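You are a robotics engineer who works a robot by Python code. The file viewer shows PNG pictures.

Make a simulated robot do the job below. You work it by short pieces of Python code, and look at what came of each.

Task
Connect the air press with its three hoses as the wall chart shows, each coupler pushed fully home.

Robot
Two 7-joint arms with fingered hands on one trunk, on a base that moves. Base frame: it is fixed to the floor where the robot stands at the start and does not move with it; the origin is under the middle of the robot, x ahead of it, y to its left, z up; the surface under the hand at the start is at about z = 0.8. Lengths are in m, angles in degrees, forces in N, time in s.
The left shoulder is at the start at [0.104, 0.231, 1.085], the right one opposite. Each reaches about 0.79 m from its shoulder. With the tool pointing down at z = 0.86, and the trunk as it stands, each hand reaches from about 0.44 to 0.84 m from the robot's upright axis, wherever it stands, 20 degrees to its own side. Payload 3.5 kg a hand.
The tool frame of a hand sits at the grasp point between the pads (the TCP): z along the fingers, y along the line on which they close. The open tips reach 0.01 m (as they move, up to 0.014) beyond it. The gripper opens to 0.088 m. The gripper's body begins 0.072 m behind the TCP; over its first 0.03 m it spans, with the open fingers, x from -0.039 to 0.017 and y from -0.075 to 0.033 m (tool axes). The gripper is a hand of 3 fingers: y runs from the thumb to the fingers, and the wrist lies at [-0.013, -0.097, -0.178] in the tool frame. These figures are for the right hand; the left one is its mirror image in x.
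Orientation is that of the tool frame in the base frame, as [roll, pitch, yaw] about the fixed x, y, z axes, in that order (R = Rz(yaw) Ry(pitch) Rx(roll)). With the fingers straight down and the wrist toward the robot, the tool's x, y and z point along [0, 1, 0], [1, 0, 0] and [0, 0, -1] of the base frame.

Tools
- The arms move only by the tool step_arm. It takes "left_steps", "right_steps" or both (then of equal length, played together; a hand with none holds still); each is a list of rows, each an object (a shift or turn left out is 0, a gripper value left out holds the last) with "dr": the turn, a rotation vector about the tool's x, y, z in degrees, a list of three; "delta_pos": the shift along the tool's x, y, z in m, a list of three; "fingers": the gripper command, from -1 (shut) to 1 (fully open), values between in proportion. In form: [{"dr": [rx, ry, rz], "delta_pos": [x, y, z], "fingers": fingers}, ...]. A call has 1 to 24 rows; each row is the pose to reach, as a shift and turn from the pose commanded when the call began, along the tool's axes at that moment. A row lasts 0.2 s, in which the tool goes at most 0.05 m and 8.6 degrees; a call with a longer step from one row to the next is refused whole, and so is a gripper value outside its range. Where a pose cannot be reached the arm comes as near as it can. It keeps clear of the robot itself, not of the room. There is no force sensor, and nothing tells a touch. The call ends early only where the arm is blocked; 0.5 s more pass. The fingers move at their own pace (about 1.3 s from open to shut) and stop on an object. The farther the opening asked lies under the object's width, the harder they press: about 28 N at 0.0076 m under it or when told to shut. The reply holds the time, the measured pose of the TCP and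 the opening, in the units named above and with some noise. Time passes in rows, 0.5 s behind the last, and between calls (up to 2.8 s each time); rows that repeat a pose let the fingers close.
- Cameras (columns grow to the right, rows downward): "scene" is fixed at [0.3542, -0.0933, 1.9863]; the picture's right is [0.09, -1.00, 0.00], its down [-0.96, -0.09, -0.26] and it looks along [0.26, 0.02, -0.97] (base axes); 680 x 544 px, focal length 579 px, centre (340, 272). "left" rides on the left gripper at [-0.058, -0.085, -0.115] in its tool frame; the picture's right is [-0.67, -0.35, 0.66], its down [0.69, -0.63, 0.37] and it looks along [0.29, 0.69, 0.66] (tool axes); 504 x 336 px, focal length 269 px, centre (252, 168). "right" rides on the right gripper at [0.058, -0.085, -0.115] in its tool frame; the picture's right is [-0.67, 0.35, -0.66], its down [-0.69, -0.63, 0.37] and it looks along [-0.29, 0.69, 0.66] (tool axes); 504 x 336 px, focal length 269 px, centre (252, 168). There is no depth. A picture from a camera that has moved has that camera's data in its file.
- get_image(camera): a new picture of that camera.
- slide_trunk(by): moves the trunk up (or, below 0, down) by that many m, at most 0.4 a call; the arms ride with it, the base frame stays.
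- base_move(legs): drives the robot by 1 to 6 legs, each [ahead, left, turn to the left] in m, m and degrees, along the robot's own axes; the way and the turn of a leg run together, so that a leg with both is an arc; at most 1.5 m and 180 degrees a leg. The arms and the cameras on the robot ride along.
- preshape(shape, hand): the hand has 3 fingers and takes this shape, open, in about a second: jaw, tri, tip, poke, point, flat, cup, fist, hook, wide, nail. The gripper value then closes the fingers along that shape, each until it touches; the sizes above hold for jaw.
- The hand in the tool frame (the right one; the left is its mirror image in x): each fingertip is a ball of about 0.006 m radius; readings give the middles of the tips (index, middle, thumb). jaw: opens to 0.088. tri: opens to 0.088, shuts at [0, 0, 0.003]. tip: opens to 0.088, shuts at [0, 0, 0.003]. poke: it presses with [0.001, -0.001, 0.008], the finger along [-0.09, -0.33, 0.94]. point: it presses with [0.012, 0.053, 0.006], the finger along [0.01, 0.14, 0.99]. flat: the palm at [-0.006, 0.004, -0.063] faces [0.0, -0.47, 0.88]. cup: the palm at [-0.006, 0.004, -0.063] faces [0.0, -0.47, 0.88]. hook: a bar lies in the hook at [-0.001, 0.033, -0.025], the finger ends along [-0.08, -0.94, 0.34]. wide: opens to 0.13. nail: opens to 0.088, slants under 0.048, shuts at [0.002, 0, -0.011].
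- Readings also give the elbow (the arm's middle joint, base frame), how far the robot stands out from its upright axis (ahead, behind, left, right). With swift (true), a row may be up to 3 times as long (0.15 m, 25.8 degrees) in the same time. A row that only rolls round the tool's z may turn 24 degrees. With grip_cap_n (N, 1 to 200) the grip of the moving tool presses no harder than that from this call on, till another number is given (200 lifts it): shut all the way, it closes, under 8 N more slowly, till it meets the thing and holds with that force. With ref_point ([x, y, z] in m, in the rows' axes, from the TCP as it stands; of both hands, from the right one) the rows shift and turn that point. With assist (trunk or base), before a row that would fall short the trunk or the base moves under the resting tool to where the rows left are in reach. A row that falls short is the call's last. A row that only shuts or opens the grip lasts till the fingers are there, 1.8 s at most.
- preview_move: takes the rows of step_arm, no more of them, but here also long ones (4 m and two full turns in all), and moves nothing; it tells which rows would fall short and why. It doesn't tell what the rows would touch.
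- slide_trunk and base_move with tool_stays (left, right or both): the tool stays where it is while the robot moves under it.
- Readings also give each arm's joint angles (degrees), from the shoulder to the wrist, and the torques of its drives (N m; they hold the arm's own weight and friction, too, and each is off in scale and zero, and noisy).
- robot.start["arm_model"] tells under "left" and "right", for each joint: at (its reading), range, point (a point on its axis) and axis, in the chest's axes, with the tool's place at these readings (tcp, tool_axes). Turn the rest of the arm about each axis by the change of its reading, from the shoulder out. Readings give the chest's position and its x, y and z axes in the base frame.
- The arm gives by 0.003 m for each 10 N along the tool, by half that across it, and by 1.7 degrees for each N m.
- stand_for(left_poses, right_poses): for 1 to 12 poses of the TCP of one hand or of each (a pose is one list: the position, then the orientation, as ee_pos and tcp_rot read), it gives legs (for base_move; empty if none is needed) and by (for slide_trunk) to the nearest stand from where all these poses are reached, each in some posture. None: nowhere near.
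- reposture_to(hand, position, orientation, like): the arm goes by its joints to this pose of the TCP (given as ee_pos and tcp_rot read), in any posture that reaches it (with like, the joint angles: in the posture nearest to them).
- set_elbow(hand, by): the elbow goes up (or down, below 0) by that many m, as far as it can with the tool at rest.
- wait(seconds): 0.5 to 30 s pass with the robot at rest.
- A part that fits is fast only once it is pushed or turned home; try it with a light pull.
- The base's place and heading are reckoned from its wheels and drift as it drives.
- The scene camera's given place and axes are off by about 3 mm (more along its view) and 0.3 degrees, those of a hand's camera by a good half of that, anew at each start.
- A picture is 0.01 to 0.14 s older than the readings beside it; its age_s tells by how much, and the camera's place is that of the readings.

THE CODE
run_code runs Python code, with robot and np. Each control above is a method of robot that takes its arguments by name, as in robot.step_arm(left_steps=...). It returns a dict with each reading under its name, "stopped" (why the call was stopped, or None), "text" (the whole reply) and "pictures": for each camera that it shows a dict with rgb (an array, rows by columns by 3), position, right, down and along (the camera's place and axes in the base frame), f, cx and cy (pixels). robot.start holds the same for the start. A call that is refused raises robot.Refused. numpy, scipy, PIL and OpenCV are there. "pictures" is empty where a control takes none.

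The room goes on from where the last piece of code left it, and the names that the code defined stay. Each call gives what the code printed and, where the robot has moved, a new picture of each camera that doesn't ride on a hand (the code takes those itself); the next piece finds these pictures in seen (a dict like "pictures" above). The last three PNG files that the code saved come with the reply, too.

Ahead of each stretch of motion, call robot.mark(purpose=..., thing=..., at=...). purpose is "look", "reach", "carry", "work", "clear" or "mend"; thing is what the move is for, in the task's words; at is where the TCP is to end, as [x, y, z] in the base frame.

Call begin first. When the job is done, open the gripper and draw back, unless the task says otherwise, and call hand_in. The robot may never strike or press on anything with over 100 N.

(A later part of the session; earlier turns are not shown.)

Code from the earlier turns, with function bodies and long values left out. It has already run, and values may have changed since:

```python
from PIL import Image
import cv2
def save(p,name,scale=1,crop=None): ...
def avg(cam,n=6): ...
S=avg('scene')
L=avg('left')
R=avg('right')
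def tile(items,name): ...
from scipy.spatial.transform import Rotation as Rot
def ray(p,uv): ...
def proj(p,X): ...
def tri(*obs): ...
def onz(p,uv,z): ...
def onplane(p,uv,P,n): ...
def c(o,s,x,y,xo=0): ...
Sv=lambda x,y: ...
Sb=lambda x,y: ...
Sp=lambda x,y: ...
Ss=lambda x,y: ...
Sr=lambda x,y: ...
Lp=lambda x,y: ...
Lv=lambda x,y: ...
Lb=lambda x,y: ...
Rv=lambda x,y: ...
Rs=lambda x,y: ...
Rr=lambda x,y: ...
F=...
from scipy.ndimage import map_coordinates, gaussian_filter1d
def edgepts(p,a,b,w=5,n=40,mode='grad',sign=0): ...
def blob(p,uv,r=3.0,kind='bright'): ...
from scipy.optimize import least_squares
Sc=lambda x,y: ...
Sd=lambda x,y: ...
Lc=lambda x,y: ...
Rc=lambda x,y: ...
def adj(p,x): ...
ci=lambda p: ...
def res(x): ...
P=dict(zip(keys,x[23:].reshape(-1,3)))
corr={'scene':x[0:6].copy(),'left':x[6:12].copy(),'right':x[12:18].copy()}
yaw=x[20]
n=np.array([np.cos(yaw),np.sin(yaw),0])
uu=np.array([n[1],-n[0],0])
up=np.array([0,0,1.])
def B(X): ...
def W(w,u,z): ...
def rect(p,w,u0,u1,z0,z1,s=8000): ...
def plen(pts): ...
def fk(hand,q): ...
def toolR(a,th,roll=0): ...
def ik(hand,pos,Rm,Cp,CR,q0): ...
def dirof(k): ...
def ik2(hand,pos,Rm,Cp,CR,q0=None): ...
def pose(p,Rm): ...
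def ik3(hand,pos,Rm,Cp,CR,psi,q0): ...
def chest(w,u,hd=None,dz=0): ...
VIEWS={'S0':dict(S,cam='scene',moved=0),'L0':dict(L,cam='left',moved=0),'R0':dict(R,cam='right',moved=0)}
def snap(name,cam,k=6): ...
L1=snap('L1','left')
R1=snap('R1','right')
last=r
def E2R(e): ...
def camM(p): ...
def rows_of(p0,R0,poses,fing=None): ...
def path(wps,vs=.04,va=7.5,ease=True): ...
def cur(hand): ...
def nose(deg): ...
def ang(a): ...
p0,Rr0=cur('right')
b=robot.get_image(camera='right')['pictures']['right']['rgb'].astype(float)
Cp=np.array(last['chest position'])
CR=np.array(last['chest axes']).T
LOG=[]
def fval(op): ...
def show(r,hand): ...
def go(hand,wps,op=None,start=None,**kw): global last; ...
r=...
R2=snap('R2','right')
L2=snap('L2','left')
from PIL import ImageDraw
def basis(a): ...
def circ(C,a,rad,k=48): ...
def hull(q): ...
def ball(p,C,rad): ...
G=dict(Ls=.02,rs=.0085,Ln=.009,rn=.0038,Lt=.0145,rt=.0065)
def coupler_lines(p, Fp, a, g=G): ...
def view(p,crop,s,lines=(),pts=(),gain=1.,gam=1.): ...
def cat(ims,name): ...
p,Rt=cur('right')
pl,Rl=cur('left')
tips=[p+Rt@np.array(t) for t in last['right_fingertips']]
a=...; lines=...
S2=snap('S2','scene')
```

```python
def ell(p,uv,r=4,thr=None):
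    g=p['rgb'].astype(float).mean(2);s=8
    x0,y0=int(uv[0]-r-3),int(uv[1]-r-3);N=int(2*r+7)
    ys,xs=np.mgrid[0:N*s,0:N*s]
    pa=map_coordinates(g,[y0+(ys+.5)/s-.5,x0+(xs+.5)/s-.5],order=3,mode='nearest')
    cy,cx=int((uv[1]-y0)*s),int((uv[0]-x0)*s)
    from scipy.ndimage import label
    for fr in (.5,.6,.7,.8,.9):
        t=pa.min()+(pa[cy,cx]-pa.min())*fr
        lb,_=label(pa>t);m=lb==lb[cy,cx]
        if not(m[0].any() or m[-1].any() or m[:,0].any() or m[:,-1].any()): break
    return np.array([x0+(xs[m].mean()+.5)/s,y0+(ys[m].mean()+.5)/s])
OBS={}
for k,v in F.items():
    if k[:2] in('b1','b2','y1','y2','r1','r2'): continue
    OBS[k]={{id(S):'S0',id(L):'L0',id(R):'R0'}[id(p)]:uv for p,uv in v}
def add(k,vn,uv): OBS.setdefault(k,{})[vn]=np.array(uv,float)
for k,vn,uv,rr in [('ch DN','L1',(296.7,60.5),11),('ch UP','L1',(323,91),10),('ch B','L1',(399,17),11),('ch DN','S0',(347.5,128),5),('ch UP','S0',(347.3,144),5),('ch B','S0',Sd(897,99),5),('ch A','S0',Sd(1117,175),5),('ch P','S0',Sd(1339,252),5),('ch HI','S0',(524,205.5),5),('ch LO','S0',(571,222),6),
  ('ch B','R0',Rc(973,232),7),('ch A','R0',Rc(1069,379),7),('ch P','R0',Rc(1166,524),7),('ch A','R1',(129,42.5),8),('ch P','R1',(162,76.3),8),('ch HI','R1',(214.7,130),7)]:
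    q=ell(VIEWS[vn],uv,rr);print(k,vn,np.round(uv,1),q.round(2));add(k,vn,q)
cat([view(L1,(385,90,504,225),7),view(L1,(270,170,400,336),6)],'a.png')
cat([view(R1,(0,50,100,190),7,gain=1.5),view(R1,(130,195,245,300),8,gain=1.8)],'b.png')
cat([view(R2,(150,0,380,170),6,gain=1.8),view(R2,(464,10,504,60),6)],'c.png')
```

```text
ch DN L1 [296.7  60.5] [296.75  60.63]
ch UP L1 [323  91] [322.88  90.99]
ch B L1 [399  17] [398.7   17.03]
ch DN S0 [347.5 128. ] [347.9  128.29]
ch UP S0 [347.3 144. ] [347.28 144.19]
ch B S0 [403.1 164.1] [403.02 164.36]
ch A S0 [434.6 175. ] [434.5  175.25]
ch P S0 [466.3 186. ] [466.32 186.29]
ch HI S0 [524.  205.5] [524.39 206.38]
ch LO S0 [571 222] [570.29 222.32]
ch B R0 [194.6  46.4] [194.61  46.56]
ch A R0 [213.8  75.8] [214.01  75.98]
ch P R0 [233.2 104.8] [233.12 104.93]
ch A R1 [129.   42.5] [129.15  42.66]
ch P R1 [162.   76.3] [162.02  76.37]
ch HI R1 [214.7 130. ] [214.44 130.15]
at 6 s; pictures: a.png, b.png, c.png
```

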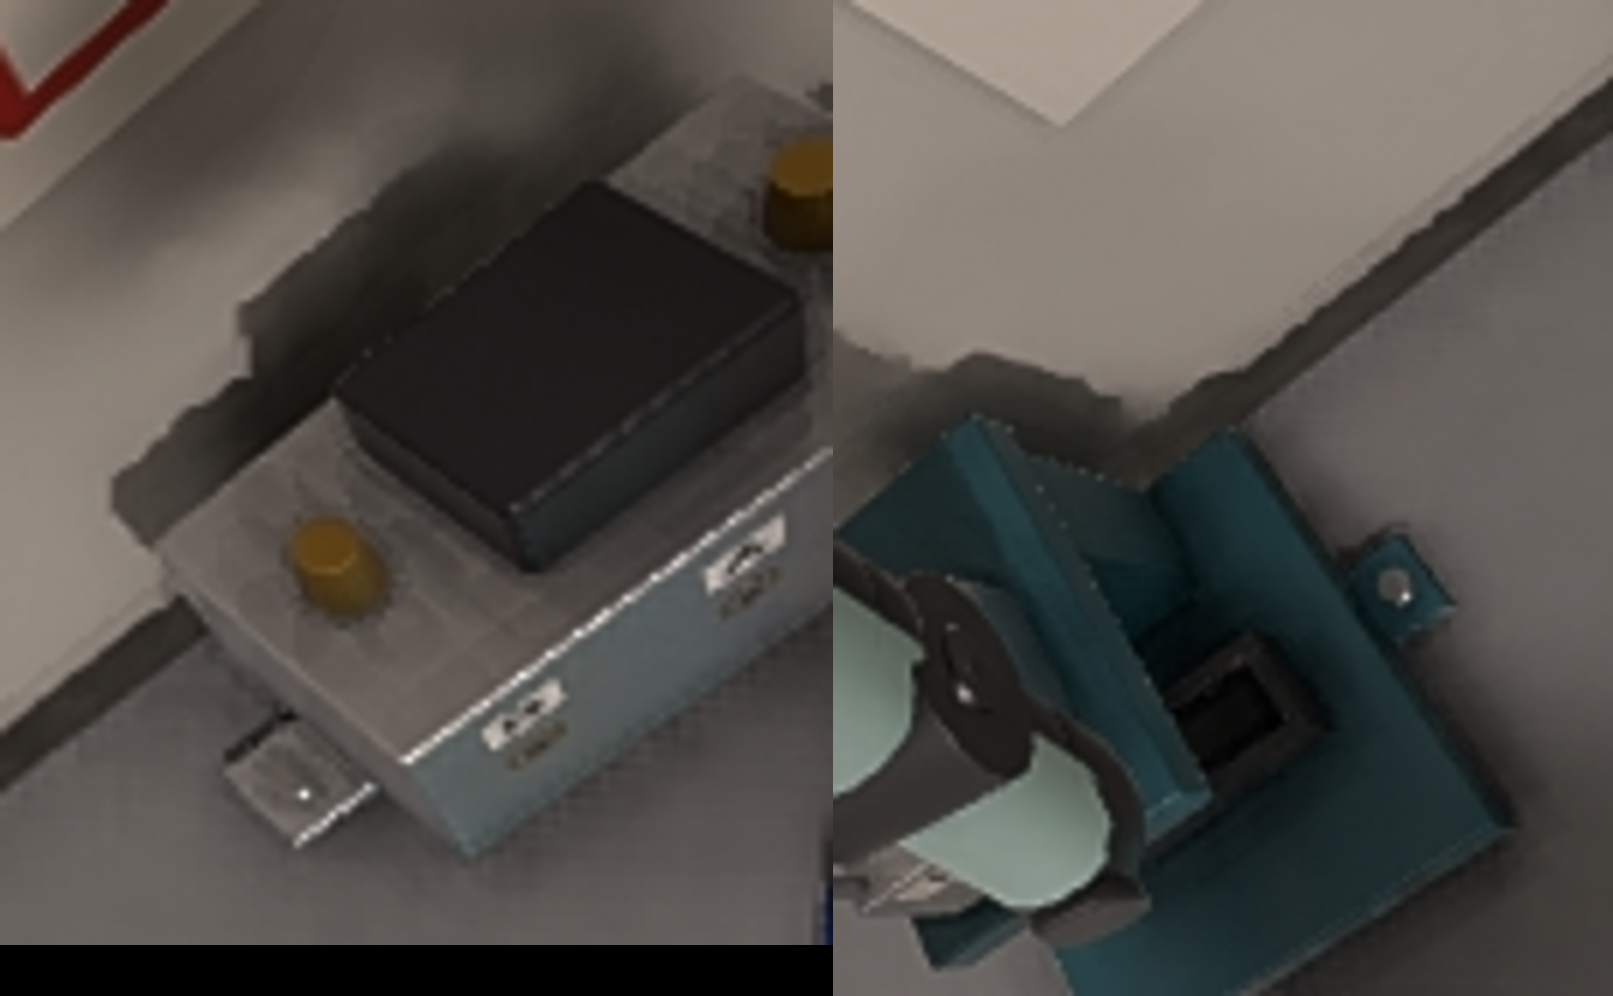

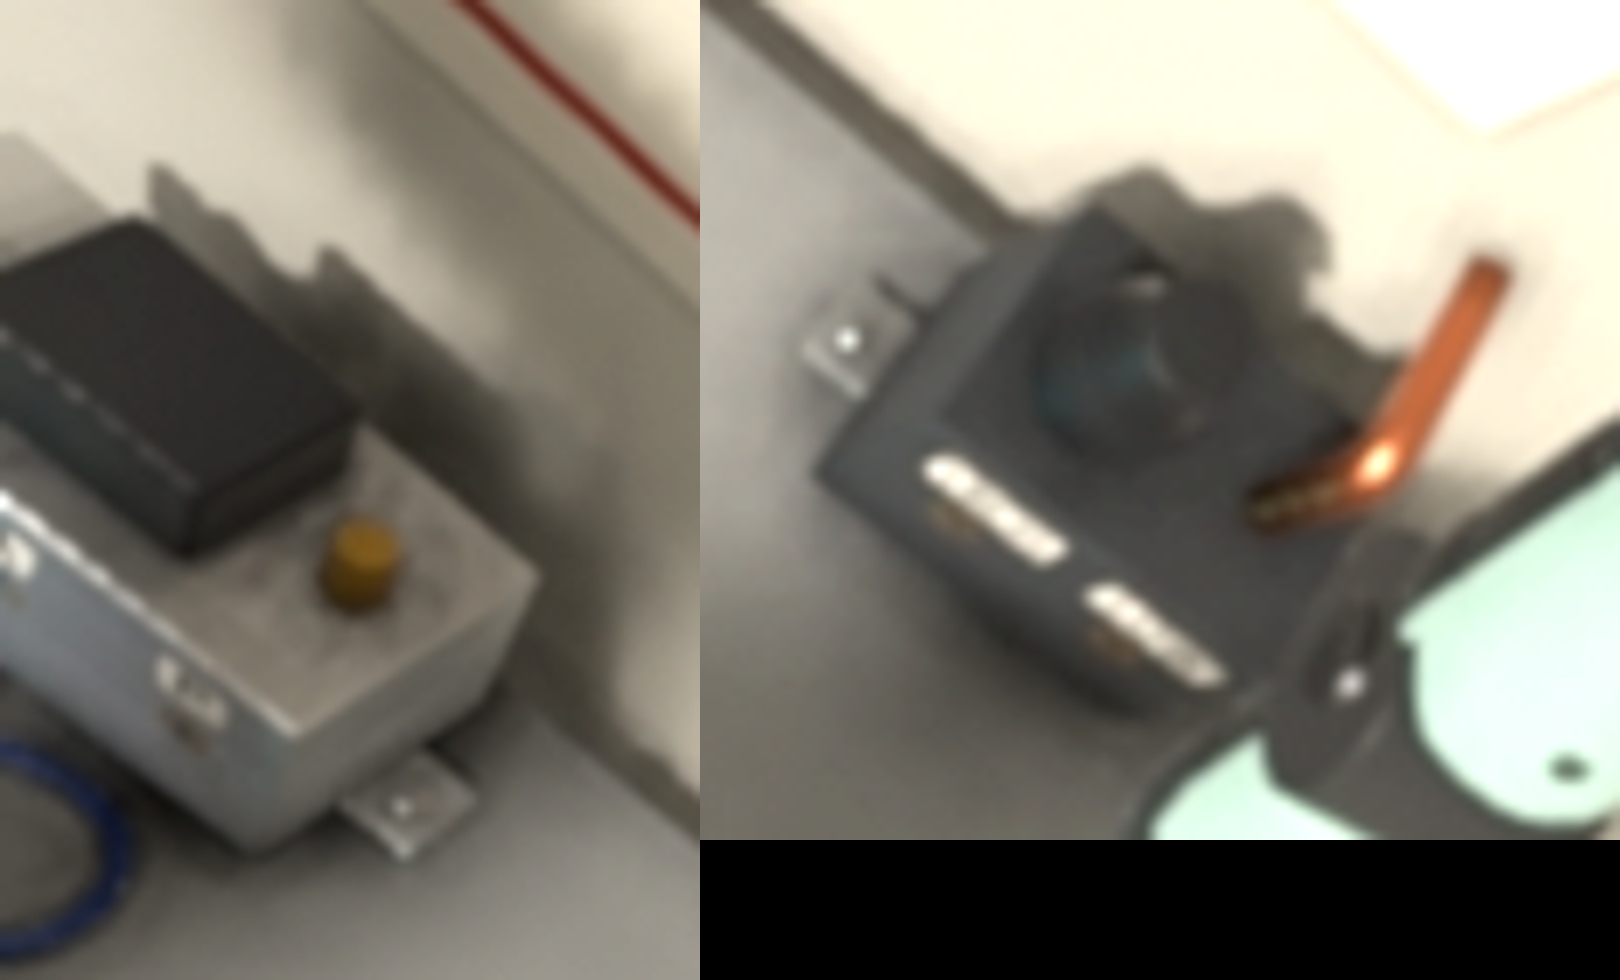

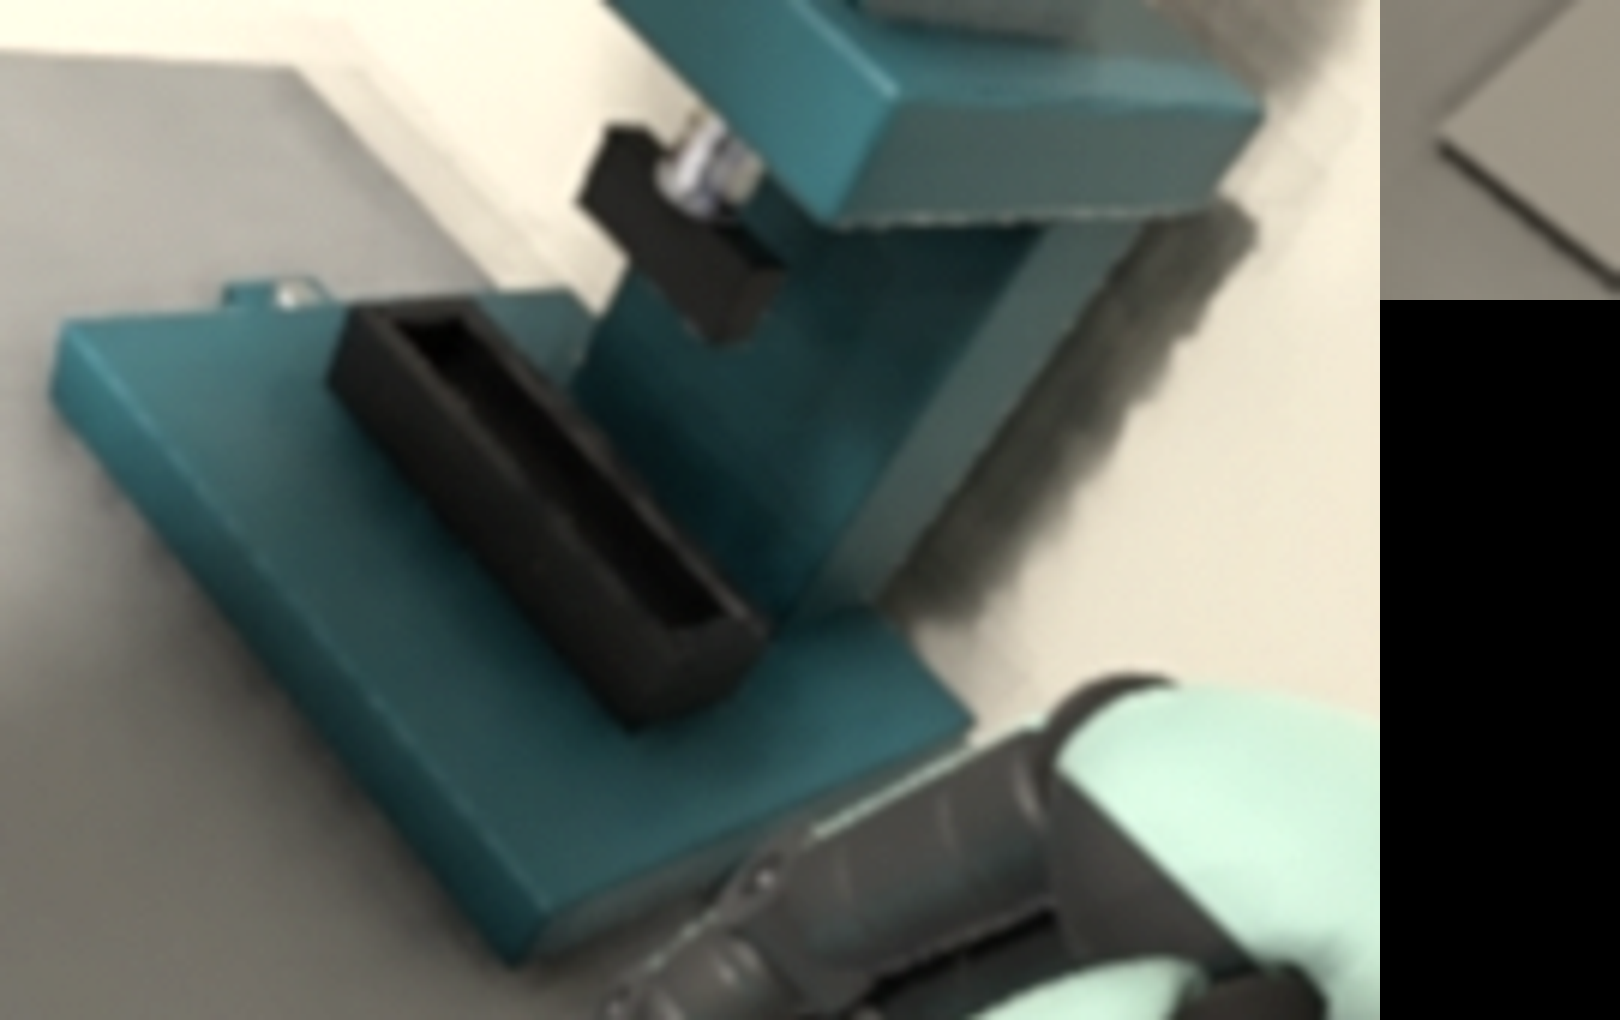

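```python
def addm(vn,o,s,xo,d):
    for k,(a,b) in d.items(): add(k,vn,c(o,s,a,b,xo))
addm('L1',(385,90),7,0,{'valve TFL':(405,762),'valve TBL':(157,550),'valve TBR':(738,72),'valve BFL':(473,857),'knobL':(325,545),'knobR':(808,168),'portB':(537,746),'portA':(749,593)})
addm('L1',(270,170),6,833,{'ch corner':(1061,128),'press bolt':(1394,585),'press base FR':(1497,822),'press plate FR':(1175,798),'press base BR':(1225,430),'press plate BR':(975,417)})
addm('R1',(0,50),7,0,{'valve TFR':(295,733),'valve TBR':(541,577),'valve BFR':(250,853),'knobR':(366,546),'portP':(188,731),'valve TBL':(15,131)})
addm('R1',(130,195),8,700,{'sup BFL':(816,474),'sup TBL':(1098,205),'portLOW':(951,520),'portHIGH':(1116,647)})
addm('S0',(495,262),12,0,{'sup BFL':(192,610),'sup TBL':(420,155),'portLOW':(402,641),'portHIGH':(700,749)})
addm('R0',(160,220),8,700,{'sup BFL':(830,328),'sup TBL':(1135,125),'portLOW':(952,392)})
addm('R2',(150,0),6,0,{'press base FR':(545,913),'press base FL':(68,325),'press plate FR':(895,95),'press base BR':(974,720),'press plate BR':(1262,108)})
addm('R2',(464,10),6,1380,{'ch corner':(1438,138)})
addm('L0',(220,115),7,0,{'press base BR':(748,255),'press plate BR':(493,147)})
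addm('S0',(175,135),7,0,{'press base BR':(680,392),'press plate BR':(550,207)})
for k in ['b1 mid','b2 mid','y1 mid','r1 mid','r2 mid']:
    OBS[k]={{id(S):'S0',id(L):'L0',id(R):'R0'}[id(p)]:uv for p,uv in F[k]}
addm('R2',(140,210),10,0,{'b2 mid':(419,810)})
add('r1 mid','R1',(166/3,668/3));add('r2 mid','R1',(86/3,707/3))
TIPS=[('R2',p+Rt@np.array(last['right_fingertips'][0]),c((140,160),7,728,207)),('R2',p+Rt@np.array(last['right_fingertips'][1]),c((140,160),7,826,310))]
def planar(p,d):
    Rz=Rot.from_euler('z',d[2]).as_matrix();q=dict(p);c0=np.array([.6,-.1,0])
    q['position']=Rz@(p['position']-c0)+c0+[d[0],d[1],0]
    for k in('right','down','along'):q[k]=Rz@p[k]
    return q
BA={}
def cam(vn,st=None):
    st=st or BA;p=VIEWS[vn] if isinstance(vn,str) else vn
    if p['cam']=='scene' or not p['moved']: p=planar(p,st['drift'])
    xx=st[p['cam']]+(st['pv'].get(vn,0) if isinstance(vn,str) else 0)
    return adj(p,xx)
PAIRS=[('pressUP','pressDN','xy',.0003),('valve TFL','valve BFL','xy',.0006),('valve TFR','valve BFR','xy',.0006),('press top FR','press top BR','z',.0005),('press base FR','press base FL','z',.0005),('press base FR','press base BR','z',.0005),('ch B','ch P','z',.0003),('ch r1','ch r2','z',.0005),('portB','portA','z',.0002),('portP','portA','z',.0002),('portLOW','portHIGH','z',.0002),('portB','portA','w',.0002),('portP','portA','w',.0002),('portLOW','portHIGH','w',.0002),('valve TFL','valve TFR','w',.0004),('valve TFL','valve TFR','z',.0004),('valve TFL','valve TBL','z',.0004),('valve TFL','valve TBR','z',.0004),('knobL','knobR','z',.0003),('press base FR','press base FL','w',.0005)]
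SIG={}
def bundle(verbose=True):
    global BA,PT,n,uu
    ks=[k for k in OBS if len(OBS[k])>=2 or k[:2]=='ch' ];vs=sorted({v for k in ks for v in OBS[k] if VIEWS[v]['cam']!='scene'})
    def unpack(x):
        st={'scene':x[0:6],'left':x[6:12],'right':x[12:18],'drift':x[18:21],'zc':x[21],'wch':x[22],'yaw':x[23],'pv':dict(zip(vs,x[24:24+6*len(vs)].reshape(-1,6)))}
        return st,dict(zip(ks,x[24+6*len(vs):].reshape(-1,3)))
    def res(x):
        st,X=unpack(x);nn=np.array([np.cos(st['yaw']),np.sin(st['yaw']),0])
        C={v:cam(v,st) for v in vs+['S0']}
        r=[x[0:3]/[.003,.003,.006],x[3:6]/np.radians(.3),x[18:21]/[.01,.01,.02]]
        for i in (1,2): r+=[x[6*i:6*i+3]/.002,x[6*i+3:6*i+6]/np.radians(.25)]
        for v in vs: r+=[st['pv'][v][:3]/.0003,st['pv'][v][3:]/np.radians(.04)]
        for k in ks:
            sg=.2 if k in('ch A','ch B','ch P','ch DN','ch UP','ch HI') else (.8 if 'BF' in k or k=='ch corner' else (.3 if k.startswith('port') or k in('pressUP','pressDN') else .5))
            for v,uv in OBS[k].items(): r.append((proj(C[v],X[k])-uv)/SIG.get((k,v),sg))
            if k.endswith(' mid'): r.append([(X[k][2]-st['zc'])/.0003])
            if k.startswith('ch'): r.append([(X[k]@nn-st['wch'])/.0003])
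        for v,T,uv in TIPS: r.append((proj(cam(dict(VIEWS[v]),st),T)-uv)/1.5)
        for a,b,m,s in PAIRS:
            if a in X and b in X:
                d=X[a]-X[b];r.append(np.atleast_1d({'xy':d[:2],'z':d[2],'w':d@nn}[m])/s)
        return np.concatenate([np.ravel(a) for a in r])
    st0=BA or {'scene':corr['scene'],'left':corr['left'],'right':corr['right'],'drift':np.zeros(3),'zc':.812,'wch':.807,'yaw':yaw,'pv':{}}
    def init(k):
        if len(OBS[k])>=2: return tri(*[(cam(v,st0),uv) for v,uv in OBS[k].items()])[0]
        v,uv=list(OBS[k].items())[0];return onplane(cam(v,st0),uv,W(.807,0,0),n)
    x0=np.r_[st0['scene'],st0['left'],st0['right'],st0['drift'],st0['zc'],st0['wch'],st0['yaw'],np.zeros(6*len(vs)),np.concatenate([init(k) for k in ks])]
    s=least_squares(res,x0,loss='soft_l1',x_scale=.001,max_nfev=40)
    BA,PT=unpack(s.x);n=np.array([np.cos(BA['yaw']),np.sin(BA['yaw']),0]);uu=np.array([n[1],-n[0],0])
    cov=np.linalg.inv(s.jac.T@s.jac);sd=unpack(np.sqrt(np.diag(cov)))
    print('rms',np.sqrt((s.fun**2).mean()).round(3),'yaw',np.degrees(BA['yaw']).round(2),'zc',BA['zc'].round(4),'+-',sd[0]['zc'].round(4),'drift',BA['drift'])
    for k in('scene','left','right'):print(k,(BA[k][:3]*1000).round(2),np.degrees(BA[k][3:]).round(2),'sd',(sd[0][k][:3]*1000).round(2))
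    for k in ks:
        e={v:(proj(cam(v),PT[k])-uv).round(1).tolist() for v,uv in OBS[k].items()}
        if k.startswith('port') or k in('pressUP','pressDN') or k.endswith('mid') or (verbose and np.abs(list(e.values())).max()>.9): print(k,B(PT[k]),(sd[1][k]*1000).round(1),e)
import time;t0=time.time();bundle();print(time.time()-t0)
```

```text
rms 0.665 yaw -15.43 zc 0.8087 +- 0.0035 drift [0.0025 0.0057 0.0057]
scene [ 2.2  -0.38 -5.  ] [ 0.35  0.12 -0.01] sd [1.99 2.03 1.61]
left [ 1.2   0.62 -0.07] [-0.02  0.09 -0.05] sd [1.14 1.2  1.38]
right [ 1.02  1.06 -0.59] [ 0.06 -0.    0.22] sd [0.67 0.8  1.53]
valve TBL [ 0.7815 -0.1437  0.8769] [1.9 1.1 2.3] {'S0': [-0.2, 0.0], 'L0': [1.0, 0.2], 'R0': [0.3, -0.5], 'L1': [-0.3, -0.1], 'R1': [-0.0, 0.3]}
valve BFL [ 0.7138 -0.1428  0.8031] [1.8 1.1 3.7] {'S0': [-0.0, 0.1], 'L0': [-1.0, -0.2], 'R0': [-0.3, 1.3], 'L1': [-1.0, -0.3]}
portB [ 0.7133 -0.1203  0.8398] [1.7 1.  2.3] {'S0': [0.2, -0.2], 'L0': [-0.0, -0.1], 'R0': [-0.1, 0.1], 'L1': [-0.2, -0.1]}
portA [ 0.7134 -0.0724  0.8398] [1.6 1.  2.3] {'S0': [-0.0, -0.0], 'L0': [0.0, 0.1], 'R0': [0.0, 0.3], 'L1': [-0.1, -0.0]}
portP [ 0.7135 -0.0247  0.8398] [1.6 1.1 2.3] {'S0': [-0.4, -0.2], 'L0': [0.5, -0.3], 'R0': [-0.2, 0.2], 'R1': [-0.2, -0.2]}
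pressUP [ 0.6878 -0.397   0.9363] [2.1 1.2 3.1] {'S0': [1.2, 0.2], 'L0': [-0.5, 0.1]}
pressDN [ 0.6878 -0.397   1.0187] [2.1 1.2 2.4] {'S0': [0.2, -0.2], 'L0': [-0.1, 0.3]}
press top FR [ 0.685  -0.3676  1.0508] [2.1 1.5 2.4] {'S0': [-1.2, -0.0], 'L0': [0.5, -0.3]}
press plate FR [ 0.6747 -0.3495  0.9303] [1.7 0.9 1.4] {'S0': [-1.8, -0.2], 'L0': [-0.6, -0.4], 'L1': [2.5, 0.1], 'R2': [0.0, 0.1]}
press plate BR [ 0.7838 -0.3515  0.9298] [1.9 1.  1.6] {'L1': [-0.2, 0.3], 'R2': [0.2, 0.3], 'L0': [-0.1, -0.2], 'S0': [-1.4, 0.0]}
portLOW [0.7098 0.2691 0.8488] [2.2 2.6 6. ] {'R1': [0.9, 0.3], 'S0': [-0.2, -0.1], 'R0': [0.2, -0.2]}
portHIGH [0.7098 0.3208 0.8488] [2.2 3.  6. ] {'R1': [0.1, -0.1], 'S0': [-0.1, 0.0]}
b1 mid [ 0.5857 -0.2735  0.8087] [1.9 1.1 3.5] {'S0': [-0.1, -0.1], 'L0': [0.1, -0.0]}
b2 mid [ 0.5504 -0.256   0.8087] [1.6 0.8 3.5] {'S0': [0.1, 0.0], 'L0': [-0.2, -0.1], 'R2': [-0.1, 0.1]}
y1 mid [ 0.586  -0.1184  0.8087] [1.7 1.2 3.5] {'S0': [0.0, 0.0], 'L0': [-0.0, 0.0]}
r1 mid [0.6645 0.0842 0.8087] [1.9 1.3 3.5] {'S0': [0.2, -0.0], 'R0': [0.0, 0.1], 'R1': [-0.2, -0.1]}
r2 mid [0.6267 0.0723 0.8087] [1.7 1.3 3.5] {'S0': [0.0, -0.2], 'R0': [0.1, 0.1], 'R1': [-0.1, 0.1]}
22.317073583602905
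at 6 s; pictures: none, as the robot has not moved
```

```python
a1=Rot.from_euler('z',BA['drift'][2]).apply(dirof('b1'));print(ang(a1))
r=go('right',[(PT['b1 mid']-a1*.0036+up*.022,toolR(a1,14))],vs=.02)
R3=snap('R3','right');p,Rt=cur('right');print('cam in tool',Rt.T@(R3['position']-p))
G.update(Ls=.0185,rs=.008,Ln=.010,rn=.0037,Lt=.013)
lines=[]
for k in('b1','b2'): lines+=coupler_lines(cam('R3'),PT[k+' mid']+G['Ls']/2*a1,a1)
view(R3,(140,170,290,330),7,lines,gain=1.8).save('a.png')
```

```text
115.38005493576443
t 7.0 stopped None right B [ 0.5858 -0.2712  0.8335] rot [179.7, -13.9, 100.0] open 0.0268 
 tips [[0.0052, 0.0191, 0.0033], [-0.0088, 0.0187, 0.0041], [0.0003, -0.0198, 0.0024]] 
 q [89.2, 20.9, -72.2, 99.7, 67.0, -82.0, 104.6] elbow [0.52  0.11  1.003] tq [8.4, 2.72, 5.48, 1.9, -0.18, -0.02, 0.05] chest [0.1904, 0.067, 1.0685]
cam in tool [ 0.0598 -0.085  -0.1162]
at 7 s; pictures: scene, a.png
```

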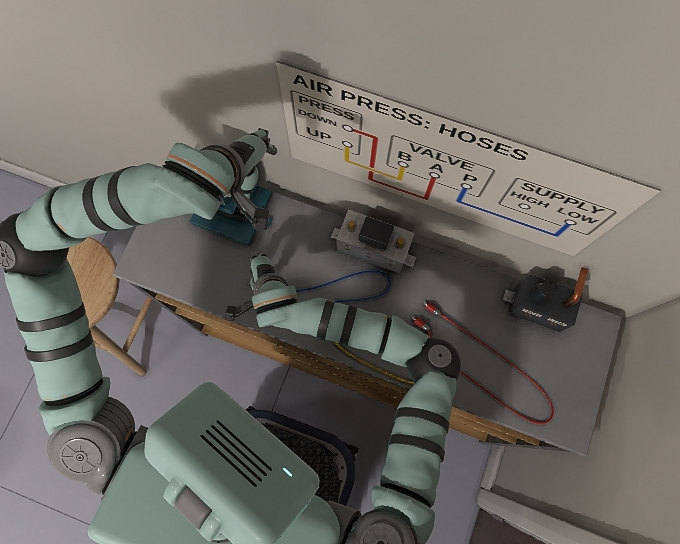

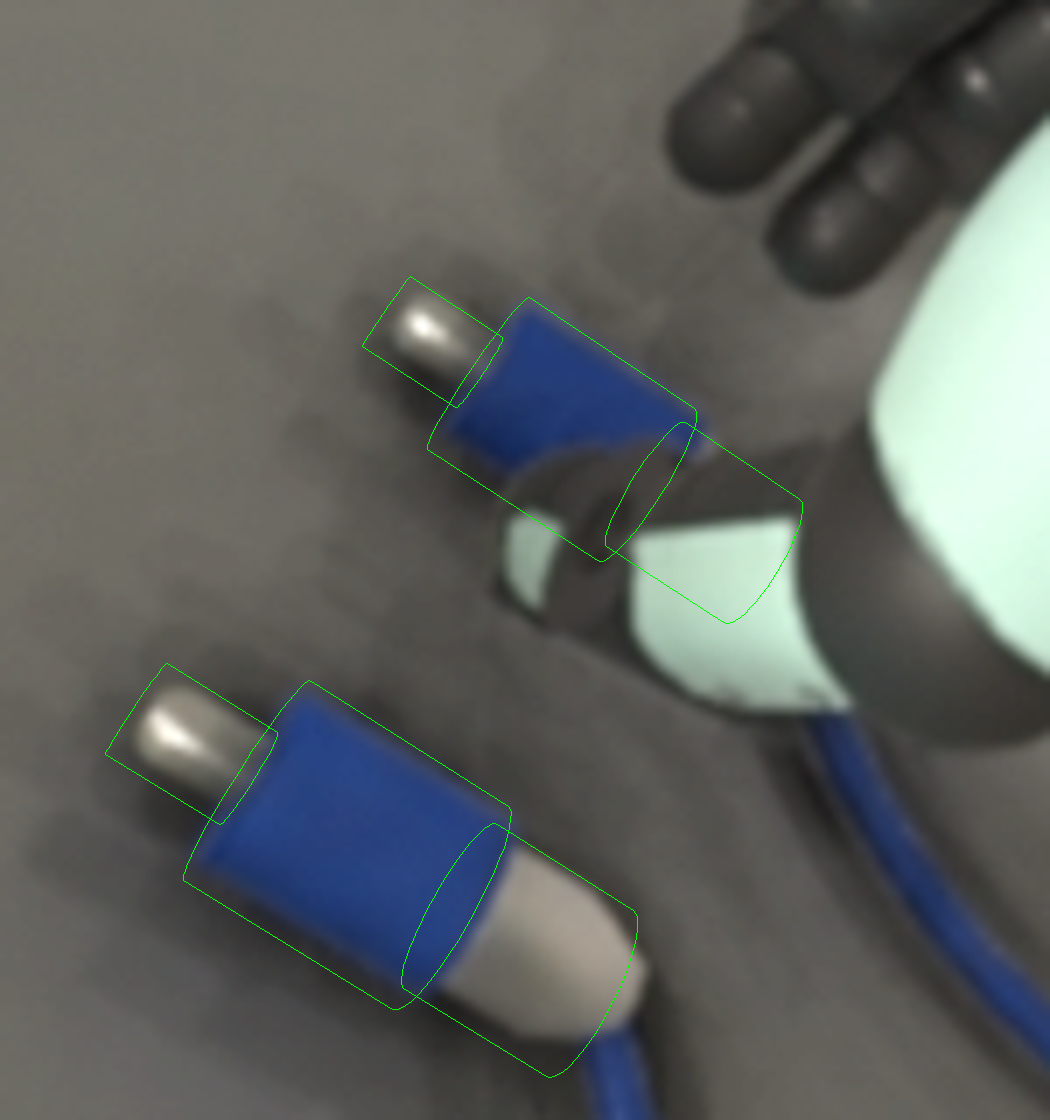

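```python
HE={}
def heupdate():
    for h in HEd:
        HE[h]=(np.mean([d[0] for d in HEd[h]],0),Rot.from_matrix([d[1] for d in HEd[h]]).mean().as_matrix())
def headd(h,p,rd):
    Rt=E2R(rd[h+'_tcp_rot']);HEd[h].append((Rt.T@(p['position']-rd[h+'_ee_pos']),Rt.T@camM(p)));heupdate()
HEd={'left':[(np.array([-0.057,-0.0857,-0.1147]),np.array([-0.67,-0.3496,0.6548,0.6859,-0.629,0.3659,0.284,0.6943,0.6613]).reshape(3,3).T)],'right':[(np.array([0.0603,-0.0865,-0.1148]),np.array([-0.6708,0.3481,-0.6549,-0.6849,-0.6295,0.3669,-0.2845,0.6947,0.6607]).reshape(3,3).T)]}
headd('left',L,robot.start);headd('right',R,robot.start);headd('left',L2,LOG[0]);headd('right',R2,LOG[0]);headd('right',R3,LOG[1])
L3=snap('L3','left');headd('left',L3,LOG[1]);print(L2['position'],L3['position'],L2['along'],L3['along'],LOG[0]['left_ee_pos'],LOG[1]['left_ee_pos'])
def tcp_of(p):
    t,M=HE[p['cam']];Rt=camM(p)@M.T;return p['position']-Rt@t,Rt
def fkw(h,rd):
    a,b,_=fk(h,rd[h+'_joint angles']);C=np.array(rd['chest axes']).T;return C@a+rd['chest position'],C@b
for p,rd in((R2,LOG[0]),(R3,LOG[1])):
    print('cam',tcp_of(p)[0],'read',rd['right_ee_pos'],'fk',fkw('right',rd)[0])
print('target',PT['b1 mid']-a1*.0036+up*.022)
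print(HE)
def colmap(p,col):
    a=(p['rgb']/255.)**2.2;r_,g_,b_=a[...,0],a[...,1],a[...,2]
    return {'b':b_-r_,'r':r_-g_*1.15,'y':r_-b_*1.3}[col]
def sleeve_edges(C,cm,Fp,a,w=3.,g=G):
    s=hull(proj(C,np.vstack([circ(Fp,a,g['rs'],96),circ(Fp-a*g['Ls'],a,g['rs'],96)])))
    d=np.r_[0,np.cumsum(np.linalg.norm(np.diff(s,axis=0),axis=1))];t=np.arange(0,d[-1],1.)
    f=lambda t:np.stack([np.interp(t%d[-1],d,s[:,j]) for j in(0,1)],1)
    q=f(t);tg=f(t+.5)-f(t-.5);tg/=np.linalg.norm(tg,axis=1)[:,None];nn=np.stack([tg[:,1],-tg[:,0]],1)
    nn*=np.sign(((q-q.mean(0))*nn).sum(1))[:,None];ss=np.arange(-w,w+.01,.1);out=[]
    for a_,b_ in zip(q,nn):
        pr=map_coordinates(cm,[a_[1]+ss*b_[1]-.5,a_[0]+ss*b_[0]-.5],order=3,mode='nearest');dd=-gaussian_filter1d(pr,4,order=1,mode='nearest');i=np.argmax(dd)
        if 3<i<len(ss)-4: out.append((*(a_+b_*ss[i]),*b_,dd[i]))
    return np.array(out)
def sdist(poly,q):
    A=poly[:-1];D=poly[1:]-A;L2_=(D**2).sum(1)+1e-12
    t=np.clip(((q[:,None]-A)*D).sum(2)/L2_,0,1);dist=np.linalg.norm(q[:,None]-A-t[...,None]*D,axis=2).min(1)
    cr=D[:,0]*(q[:,None,1]-A[:,1])-D[:,1]*(q[:,None,0]-A[:,0]);ins=(cr>=-1e-9).all(1)|(cr<=1e-9).all(1)
    return np.where(ins,-dist,dist)
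from scipy.spatial import ConvexHull
def sil(C,Fp,a,Ls,rs):
    q=proj(C,np.vstack([circ(Fp,a,rs,40)[:-1],circ(Fp-a*Ls,a,rs,40)[:-1]]));v=ConvexHull(q).vertices;return q[np.r_[v,v[0]]]
Fp=PT['b2 mid']+G['Ls']/2*a1
E={v:sleeve_edges(cam(v),colmap(VIEWS[v],'b'),Fp,a1,w=4) for v in('R2','R3')}
def rs_(x): return np.concatenate([sdist(sil(cam(v),x[:3],nose(x[3]),x[4],x[5]),E[v][:,:2]) for v in E])
s=least_squares(rs_,np.r_[Fp,115.4,.018,.0075],loss='cauchy',f_scale=.3,x_scale=[.001]*3+[1,.001,.001],diff_step=1e-5);print(B(s.x[:3]),s.x[3:],np.median(abs(s.fun)))
cat([view(VIEWS[v],(140,250,240,330),8,[sil(cam(v),s.x[:3],nose(s.x[3]),*s.x[4:])],E[v][:,:2],gain=1.8) for v in E],'a.png')
```

```text
[0.6013 0.0269 1.3223] [0.6013 0.027  1.3223] [ 0.742   0.0984 -0.6631] [ 0.7421  0.0982 -0.6631] [0.699, 0.0616, 1.2067] [0.699, 0.0617, 1.2067]
cam [0.6328 0.1015 0.8618] read [0.6337, 0.1015, 0.8616] fk [0.63   0.1036 0.8648]
cam [0.6379 0.1055 0.8339] read [0.6368, 0.1056, 0.8335] fk [0.634  0.1083 0.8368]
target [0.638  0.1043 0.8307]
{'left': (array([-0.0581, -0.0857, -0.115 ]), array([[-0.6712,  0.6846,  0.2843],
       [-0.3482, -0.6297,  0.6945],
       [ 0.6545,  0.3671,  0.661 ]])), 'right': (array([ 0.0602, -0.0863, -0.1155]), array([[-0.6694, -0.6861, -0.2848],
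       [ 0.3494, -0.6291,  0.6944],
       [-0.6556,  0.3654,  0.6609]]))}
[ 0.5456 -0.264   0.8122] [115.3428   0.0193   0.0067] 0.287095469525093
at 7 s; pictures: a.png
```

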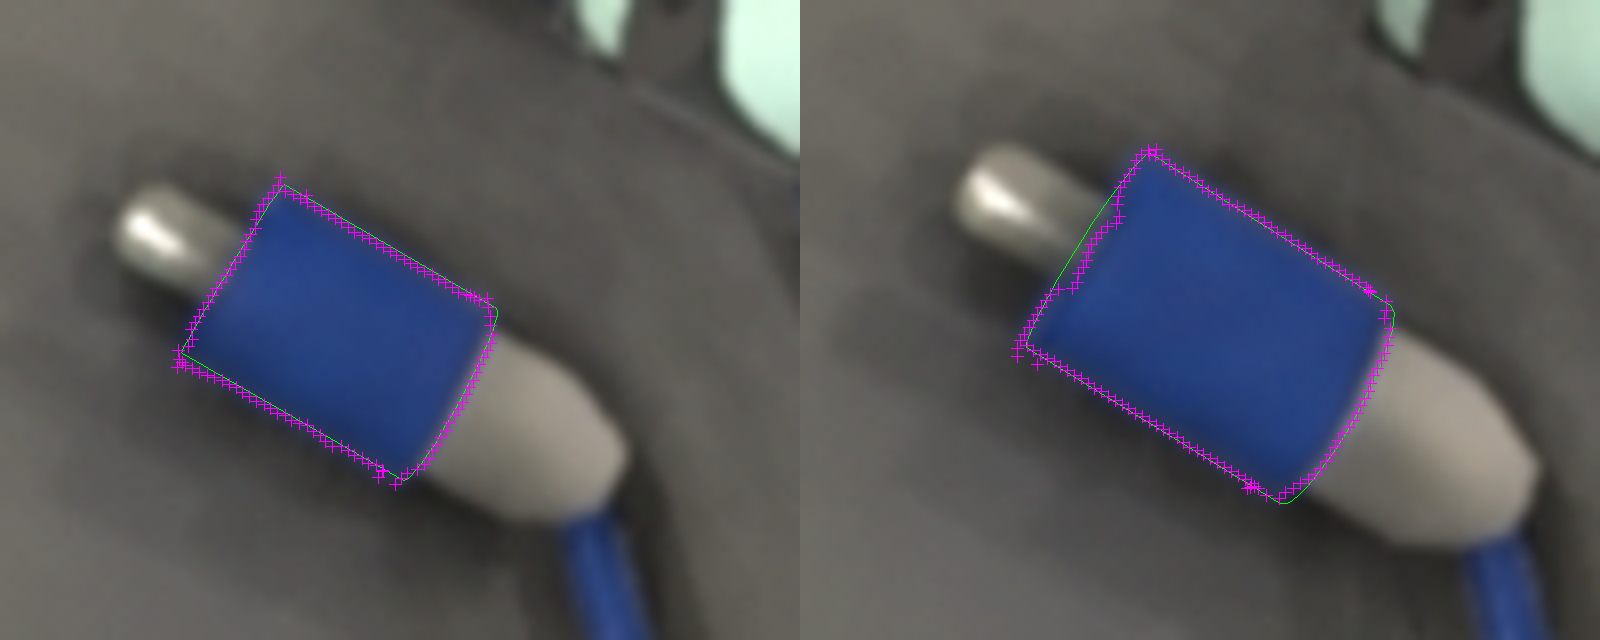

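```python
g=robot.get_image(camera='right');print(g['text']);print(g['pictures']['right']['position'],R3['position'])
R3b=snap('R3b','right');print(np.abs(R3b['rgb'].astype(float)-R3['rgb']).mean())
def colmap(p,col):
    a=(p['rgb']/255.);r_,g_,b_=a[...,0],a[...,1],a[...,2]
    return {'b':b_-r_*1.0,'r':r_-g_*1.1,'y':r_-b_*1.15}[col]
for v in('R2','R3','R3b'):
  for z in(.806,.809,.812,.815):
    C=cam(v);X0=onz(C,proj(C,Fp),z)
    e=sleeve_edges(C,colmap(VIEWS[v],'b'),X0,a1,w=4)
    f=lambda x:sdist(sil(C,np.r_[X0[:2]+x[:2]/1000,z],nose(x[2]),x[3]/1000,x[4]/1000),e[:,:2])
    s=least_squares(f,[0,0,115.4,19,7.3],loss='cauchy',f_scale=.3,diff_step=None,x_scale=1)
    print(v,z,B(np.r_[X0[:2]+s.x[:2]/1000,z]),s.x[2:],np.median(abs(s.fun)).round(2))
```

```text
taken
[0.5472 0.1205 0.9602] [0.5472 0.1205 0.9602]
1.3873870149911816
R2 0.806 [ 0.5469 -0.2646  0.806 ] [116.1618  19.7173   6.9036] 0.18
R2 0.809 [ 0.5461 -0.2643  0.809 ] [116.2072  19.381    6.786 ] 0.16
R2 0.812 [ 0.5453 -0.264   0.812 ] [116.0698  19.0654   6.6771] 0.16
R2 0.815 [ 0.5444 -0.2638  0.815 ] [116.0917  18.775    6.5645] 0.14
R3 0.806 [ 0.5478 -0.2643  0.806 ] [115.4868  19.5083   6.9729] 0.16
R3 0.809 [ 0.5467 -0.2642  0.809 ] [115.36    19.1216   6.8816] 0.16
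R3 0.812 [ 0.5456 -0.2641  0.812 ] [115.4061  18.7145   6.8069] 0.15
R3 0.815 [ 0.5446 -0.2639  0.815 ] [115.3409  18.2827   6.7329] 0.13
R3b 0.806 [ 0.5478 -0.2641  0.806 ] [115.6573  19.3441   6.9798] 0.16
R3b 0.809 [ 0.5467 -0.2641  0.809 ] [115.5466  19.0722   6.8905] 0.16
R3b 0.812 [ 0.5456 -0.264   0.812 ] [115.5056  18.6584   6.8076] 0.14
R3b 0.815 [ 0.5446 -0.2639  0.815 ] [115.4431  18.2509   6.7311] 0.11
at 7 s; pictures: none, as the robot has not moved
```

```python
def fit_table(C,p,col,X0,an,Ls,rs,w=4,keep=None,free_ang=True):
    X0=np.array(X0)
    for it in range(2):
        e=sleeve_edges(C,colmap(p,col),X0,nose(an),w=w if it==0 else 2.5,g=dict(Ls=Ls,rs=rs))
        e=e[e[:,4]>.35*np.percentile(e[:,4],80)]
        if keep is not None: e=e[keep(e)]
        f=lambda x:np.r_[sdist(sil(C,X0+[x[0]/1000,x[1]/1000,0],nose(an+x[2]),Ls,rs),e[:,:2]),x[2]*(0.02 if free_ang else 3)]
        s=least_squares(f,[0.01,0.01,0.01],loss='cauchy',f_scale=.3)
        X0=X0+[s.x[0]/1000,s.x[1]/1000,0];an+=s.x[2]
    return X0,an,e,np.median(abs(s.fun))
ims=[]
for z in(.806,.809,.812,.815):
  for v in('R2','R3'):
    C=cam(v);o=[]
    for k in('b1','b2'):
        X0=onz(C,proj(C,PT[k+' mid']+.009*a1),z)
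        keep=(lambda e:(e[:,0]<214)|((e[:,3]<-.5)&(e[:,0]<(217 if v=='R2' else 233)))) if k=='b1' else None
        X,an,e,m=fit_table(C,VIEWS[v],'b',X0,115.5,.0191-(z-.809)*.12,.00685-(z-.809)*.035,keep=keep,free_ang=False);o.append(X)
        if z==.809 and k=='b1': ims.append(view(VIEWS[v],(180,200,260,265),9,[sil(C,X,nose(an),.0191,.00685)],e[:,:2],gain=1.8))
    print(z,v,B(o[0]),B(o[1]),np.linalg.norm(o[0]-o[1]).round(5))
cat(ims,'a.png')
# spacing in the scene picture
cm=np.clip(colmap(S,'b')-.05,0,None)
def cen(cm,uv,r):
    yy,xx=np.mgrid[0:cm.shape[0],0:cm.shape[1]];m=((xx+.5-uv[0])**2+(yy+.5-uv[1])**2<r*r)*cm
    return np.array([((xx+.5)*m).sum(),((yy+.5)*m).sum()])/m.sum()
q=[onz(cam('S0'),cen(cm,OBS[k]['S0'],7),.81) for k in('b1 mid','b2 mid')];print(B(q),np.linalg.norm(q[0]-q[1]))
```

```text
0.806 R2 [ 0.5835 -0.2822  0.806 ] [ 0.547  -0.2644  0.806 ] 0.04069
0.806 R3 [ 0.5845 -0.2822  0.806 ] [ 0.5478 -0.2643  0.806 ] 0.04082
0.809 R2 [ 0.5821 -0.2816  0.809 ] [ 0.5462 -0.2641  0.809 ] 0.03996
0.809 R3 [ 0.5827 -0.2818  0.809 ] [ 0.5468 -0.2642  0.809 ] 0.03999
0.812 R2 [ 0.5807 -0.2811  0.812 ] [ 0.5454 -0.2638  0.812 ] 0.0393
0.812 R3 [ 0.5809 -0.2814  0.812 ] [ 0.5458 -0.2642  0.812 ] 0.03915
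0.815 R2 [ 0.5793 -0.2805  0.815 ] [ 0.5446 -0.2635  0.815 ] 0.03864
0.815 R3 [ 0.5792 -0.2809  0.815 ] [ 0.5447 -0.2641  0.815 ] 0.03832
[[ 0.5853 -0.2733  0.81  ]
 [ 0.5494 -0.2559  0.81  ]] 0.039941662081203255
at 7 s; pictures: a.png
```

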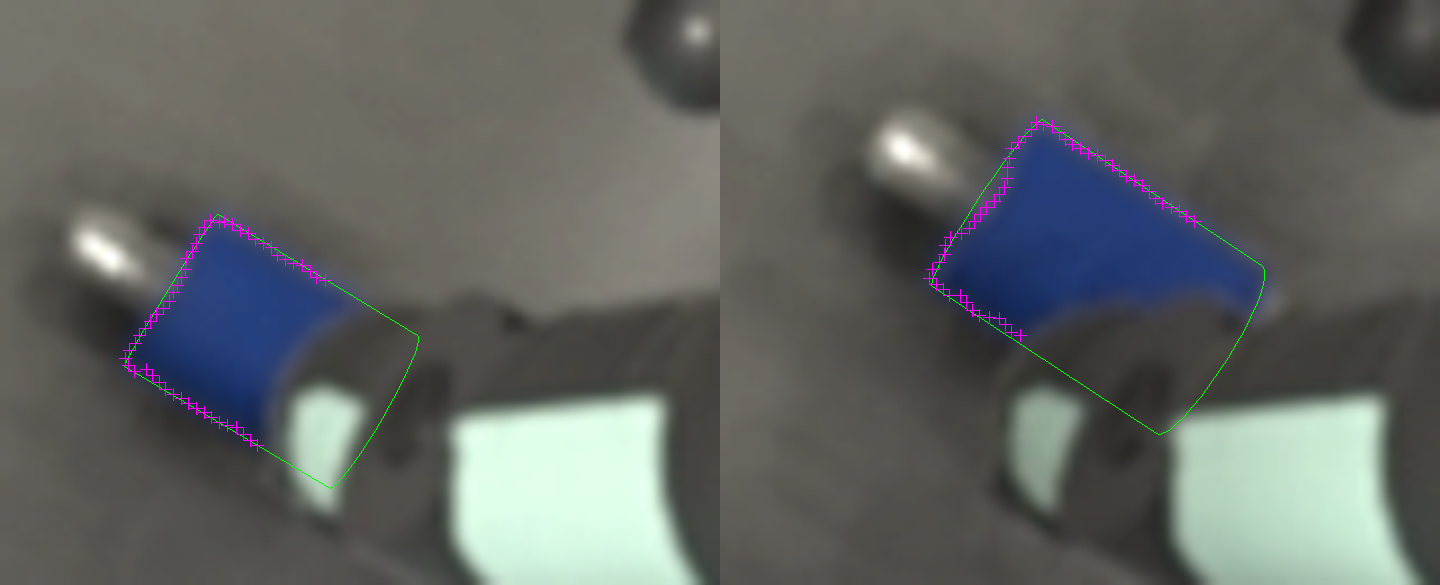

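```python
G.update(Ls=.0191,rs=.0069,Ln=.0085,rn=.003,Lt=.0135,rt=.006)
a1=nose(115.5);Fb1=W(.5825,-.2817,.8095)
T=Fb1-a1*.0123;T[2]=.814
r=go('right',[(T,toolR(a1,12))],vs=.012,start=tcp_of(R3))
R4=snap('R4','right');headd('right',R4,last);print('target',B(T),'cam',B(tcp_of(R4)[0]))
p,Rt=cur('right')
view(R4,(170,160,300,290),8,coupler_lines(cam('R4'),Fb1,a1)+[ball(cam('R4'),p+Rt@np.array(t),.006) for t in last['right_fingertips']],gain=1.8).save('a.png')
```

```text
t 8.0 stopped None right B [ 0.5874 -0.2702  0.8126] rot [-179.9, -12.0, 100.0] open 0.0268 
 tips [[0.0052, 0.0191, 0.0033], [-0.0088, 0.0187, 0.0041], [0.0003, -0.0198, 0.0024]] 
 q [88.0, 19.6, -73.9, 97.8, 65.0, -81.8, 103.9] elbow [0.521 0.104 0.991] tq [8.02, 2.08, 5.62, 1.86, -0.16, 0.05, 0.03] chest [0.1904, 0.0671, 1.0685]
target [ 0.5878 -0.2706  0.814 ] cam [ 0.5878 -0.2701  0.8122]
at 8 s; pictures: scene, a.png
```

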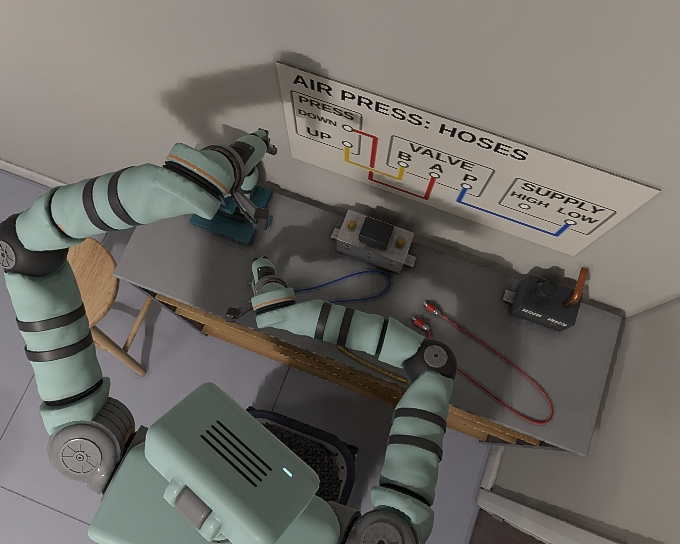

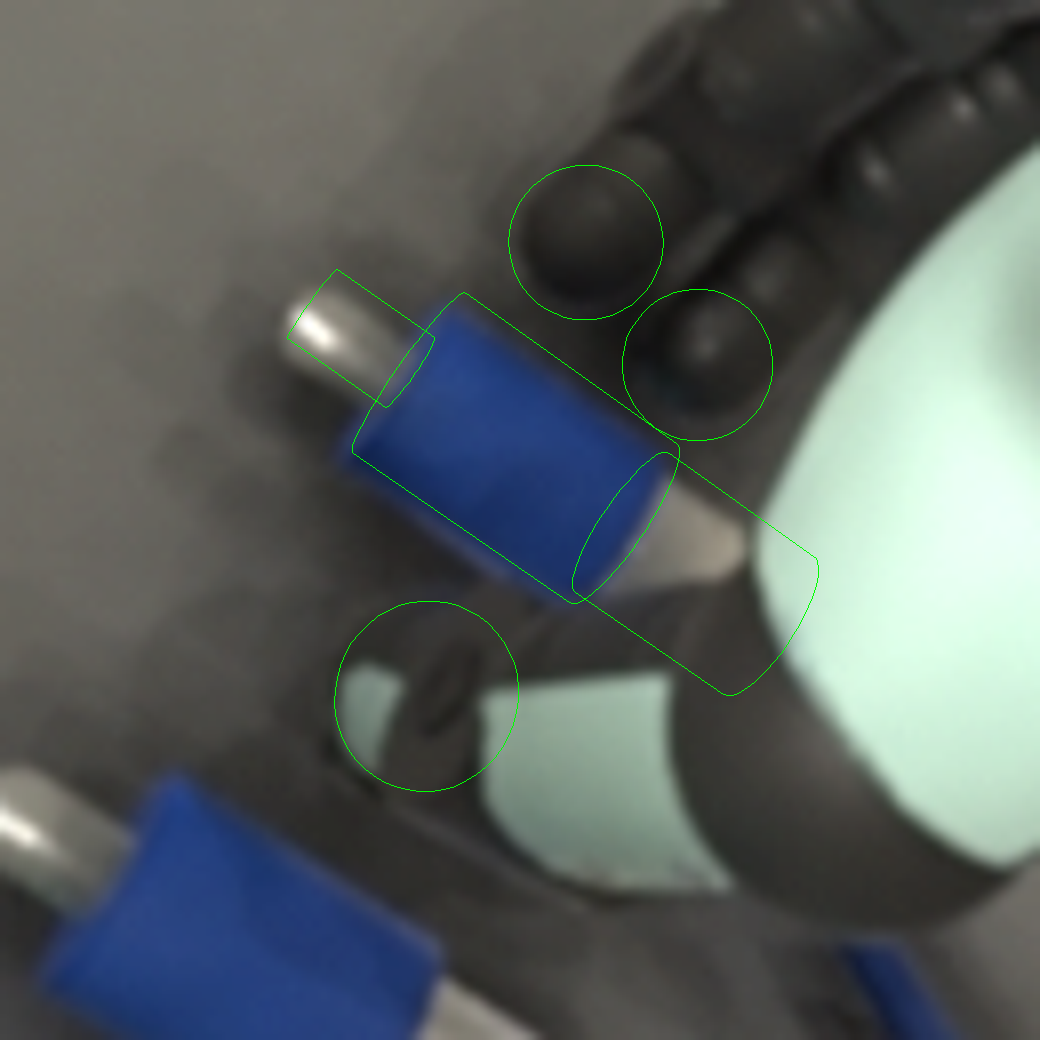

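```python
for z in(.808,.810,.812,.814):
  for v in('R2','R3','R4'):
    C=cam(v)
    X0=onz(C,proj(C,Fb1),z)
    keep=(lambda e:(e[:,0]<214)|((e[:,3]<-.5)&(e[:,0]<(217 if v=='R2' else 233)))) if v!='R4' else None
    X,an,e,m=fit_table(C,VIEWS[v],'b',X0,115.5,.0191-(z-.809)*.12,.00685-(z-.809)*.035,keep=keep,free_ang=(v=='R4'))
    print(z,v,B(X),round(an,2),m.round(2))
print('cam tcp',[B(tcp_of(VIEWS[v])[0]) for v in('R2','R3','R4')])
print('read',[B(l['right_ee_pos']) for l in LOG]);print('fk',[B(fkw('right',l)[0]) for l in LOG])
```

```text
0.808 R2 [ 0.5826 -0.2818  0.808 ] 115.51 0.17
0.808 R3 [ 0.5833 -0.2819  0.808 ] 115.47 0.27
0.808 R4 [ 0.5819 -0.2817  0.808 ] 115.88 0.27
0.81 R2 [ 0.5816 -0.2815  0.81  ] 115.51 0.18
0.81 R3 [ 0.5821 -0.2817  0.81  ] 115.47 0.31
0.81 R4 [ 0.5806 -0.2815  0.81  ] 115.68 0.31
0.812 R2 [ 0.5807 -0.2811  0.812 ] 115.51 0.19
0.812 R3 [ 0.581  -0.2814  0.812 ] 115.46 0.34
0.812 R4 [ 0.5793 -0.2812  0.812 ] 115.17 0.35
0.814 R2 [ 0.5797 -0.2807  0.814 ] 115.51 0.19
0.814 R3 [ 0.5798 -0.2811  0.814 ] 115.47 0.38
0.814 R4 [ 0.578 -0.281  0.814] 115.07 0.41
cam tcp [array([ 0.5829, -0.2662,  0.8619]), array([ 0.5868, -0.2714,  0.834 ]), array([ 0.5878, -0.2701,  0.8122])]
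read [array([ 0.5839, -0.2664,  0.8616]), array([ 0.5858, -0.2712,  0.8335]), array([ 0.5874, -0.2702,  0.8126])]
fk [array([ 0.5797, -0.2675,  0.8648]), array([ 0.5823, -0.2731,  0.8368]), array([ 0.5843, -0.2721,  0.8162])]
at 8 s; pictures: none, as the robot has not moved
```

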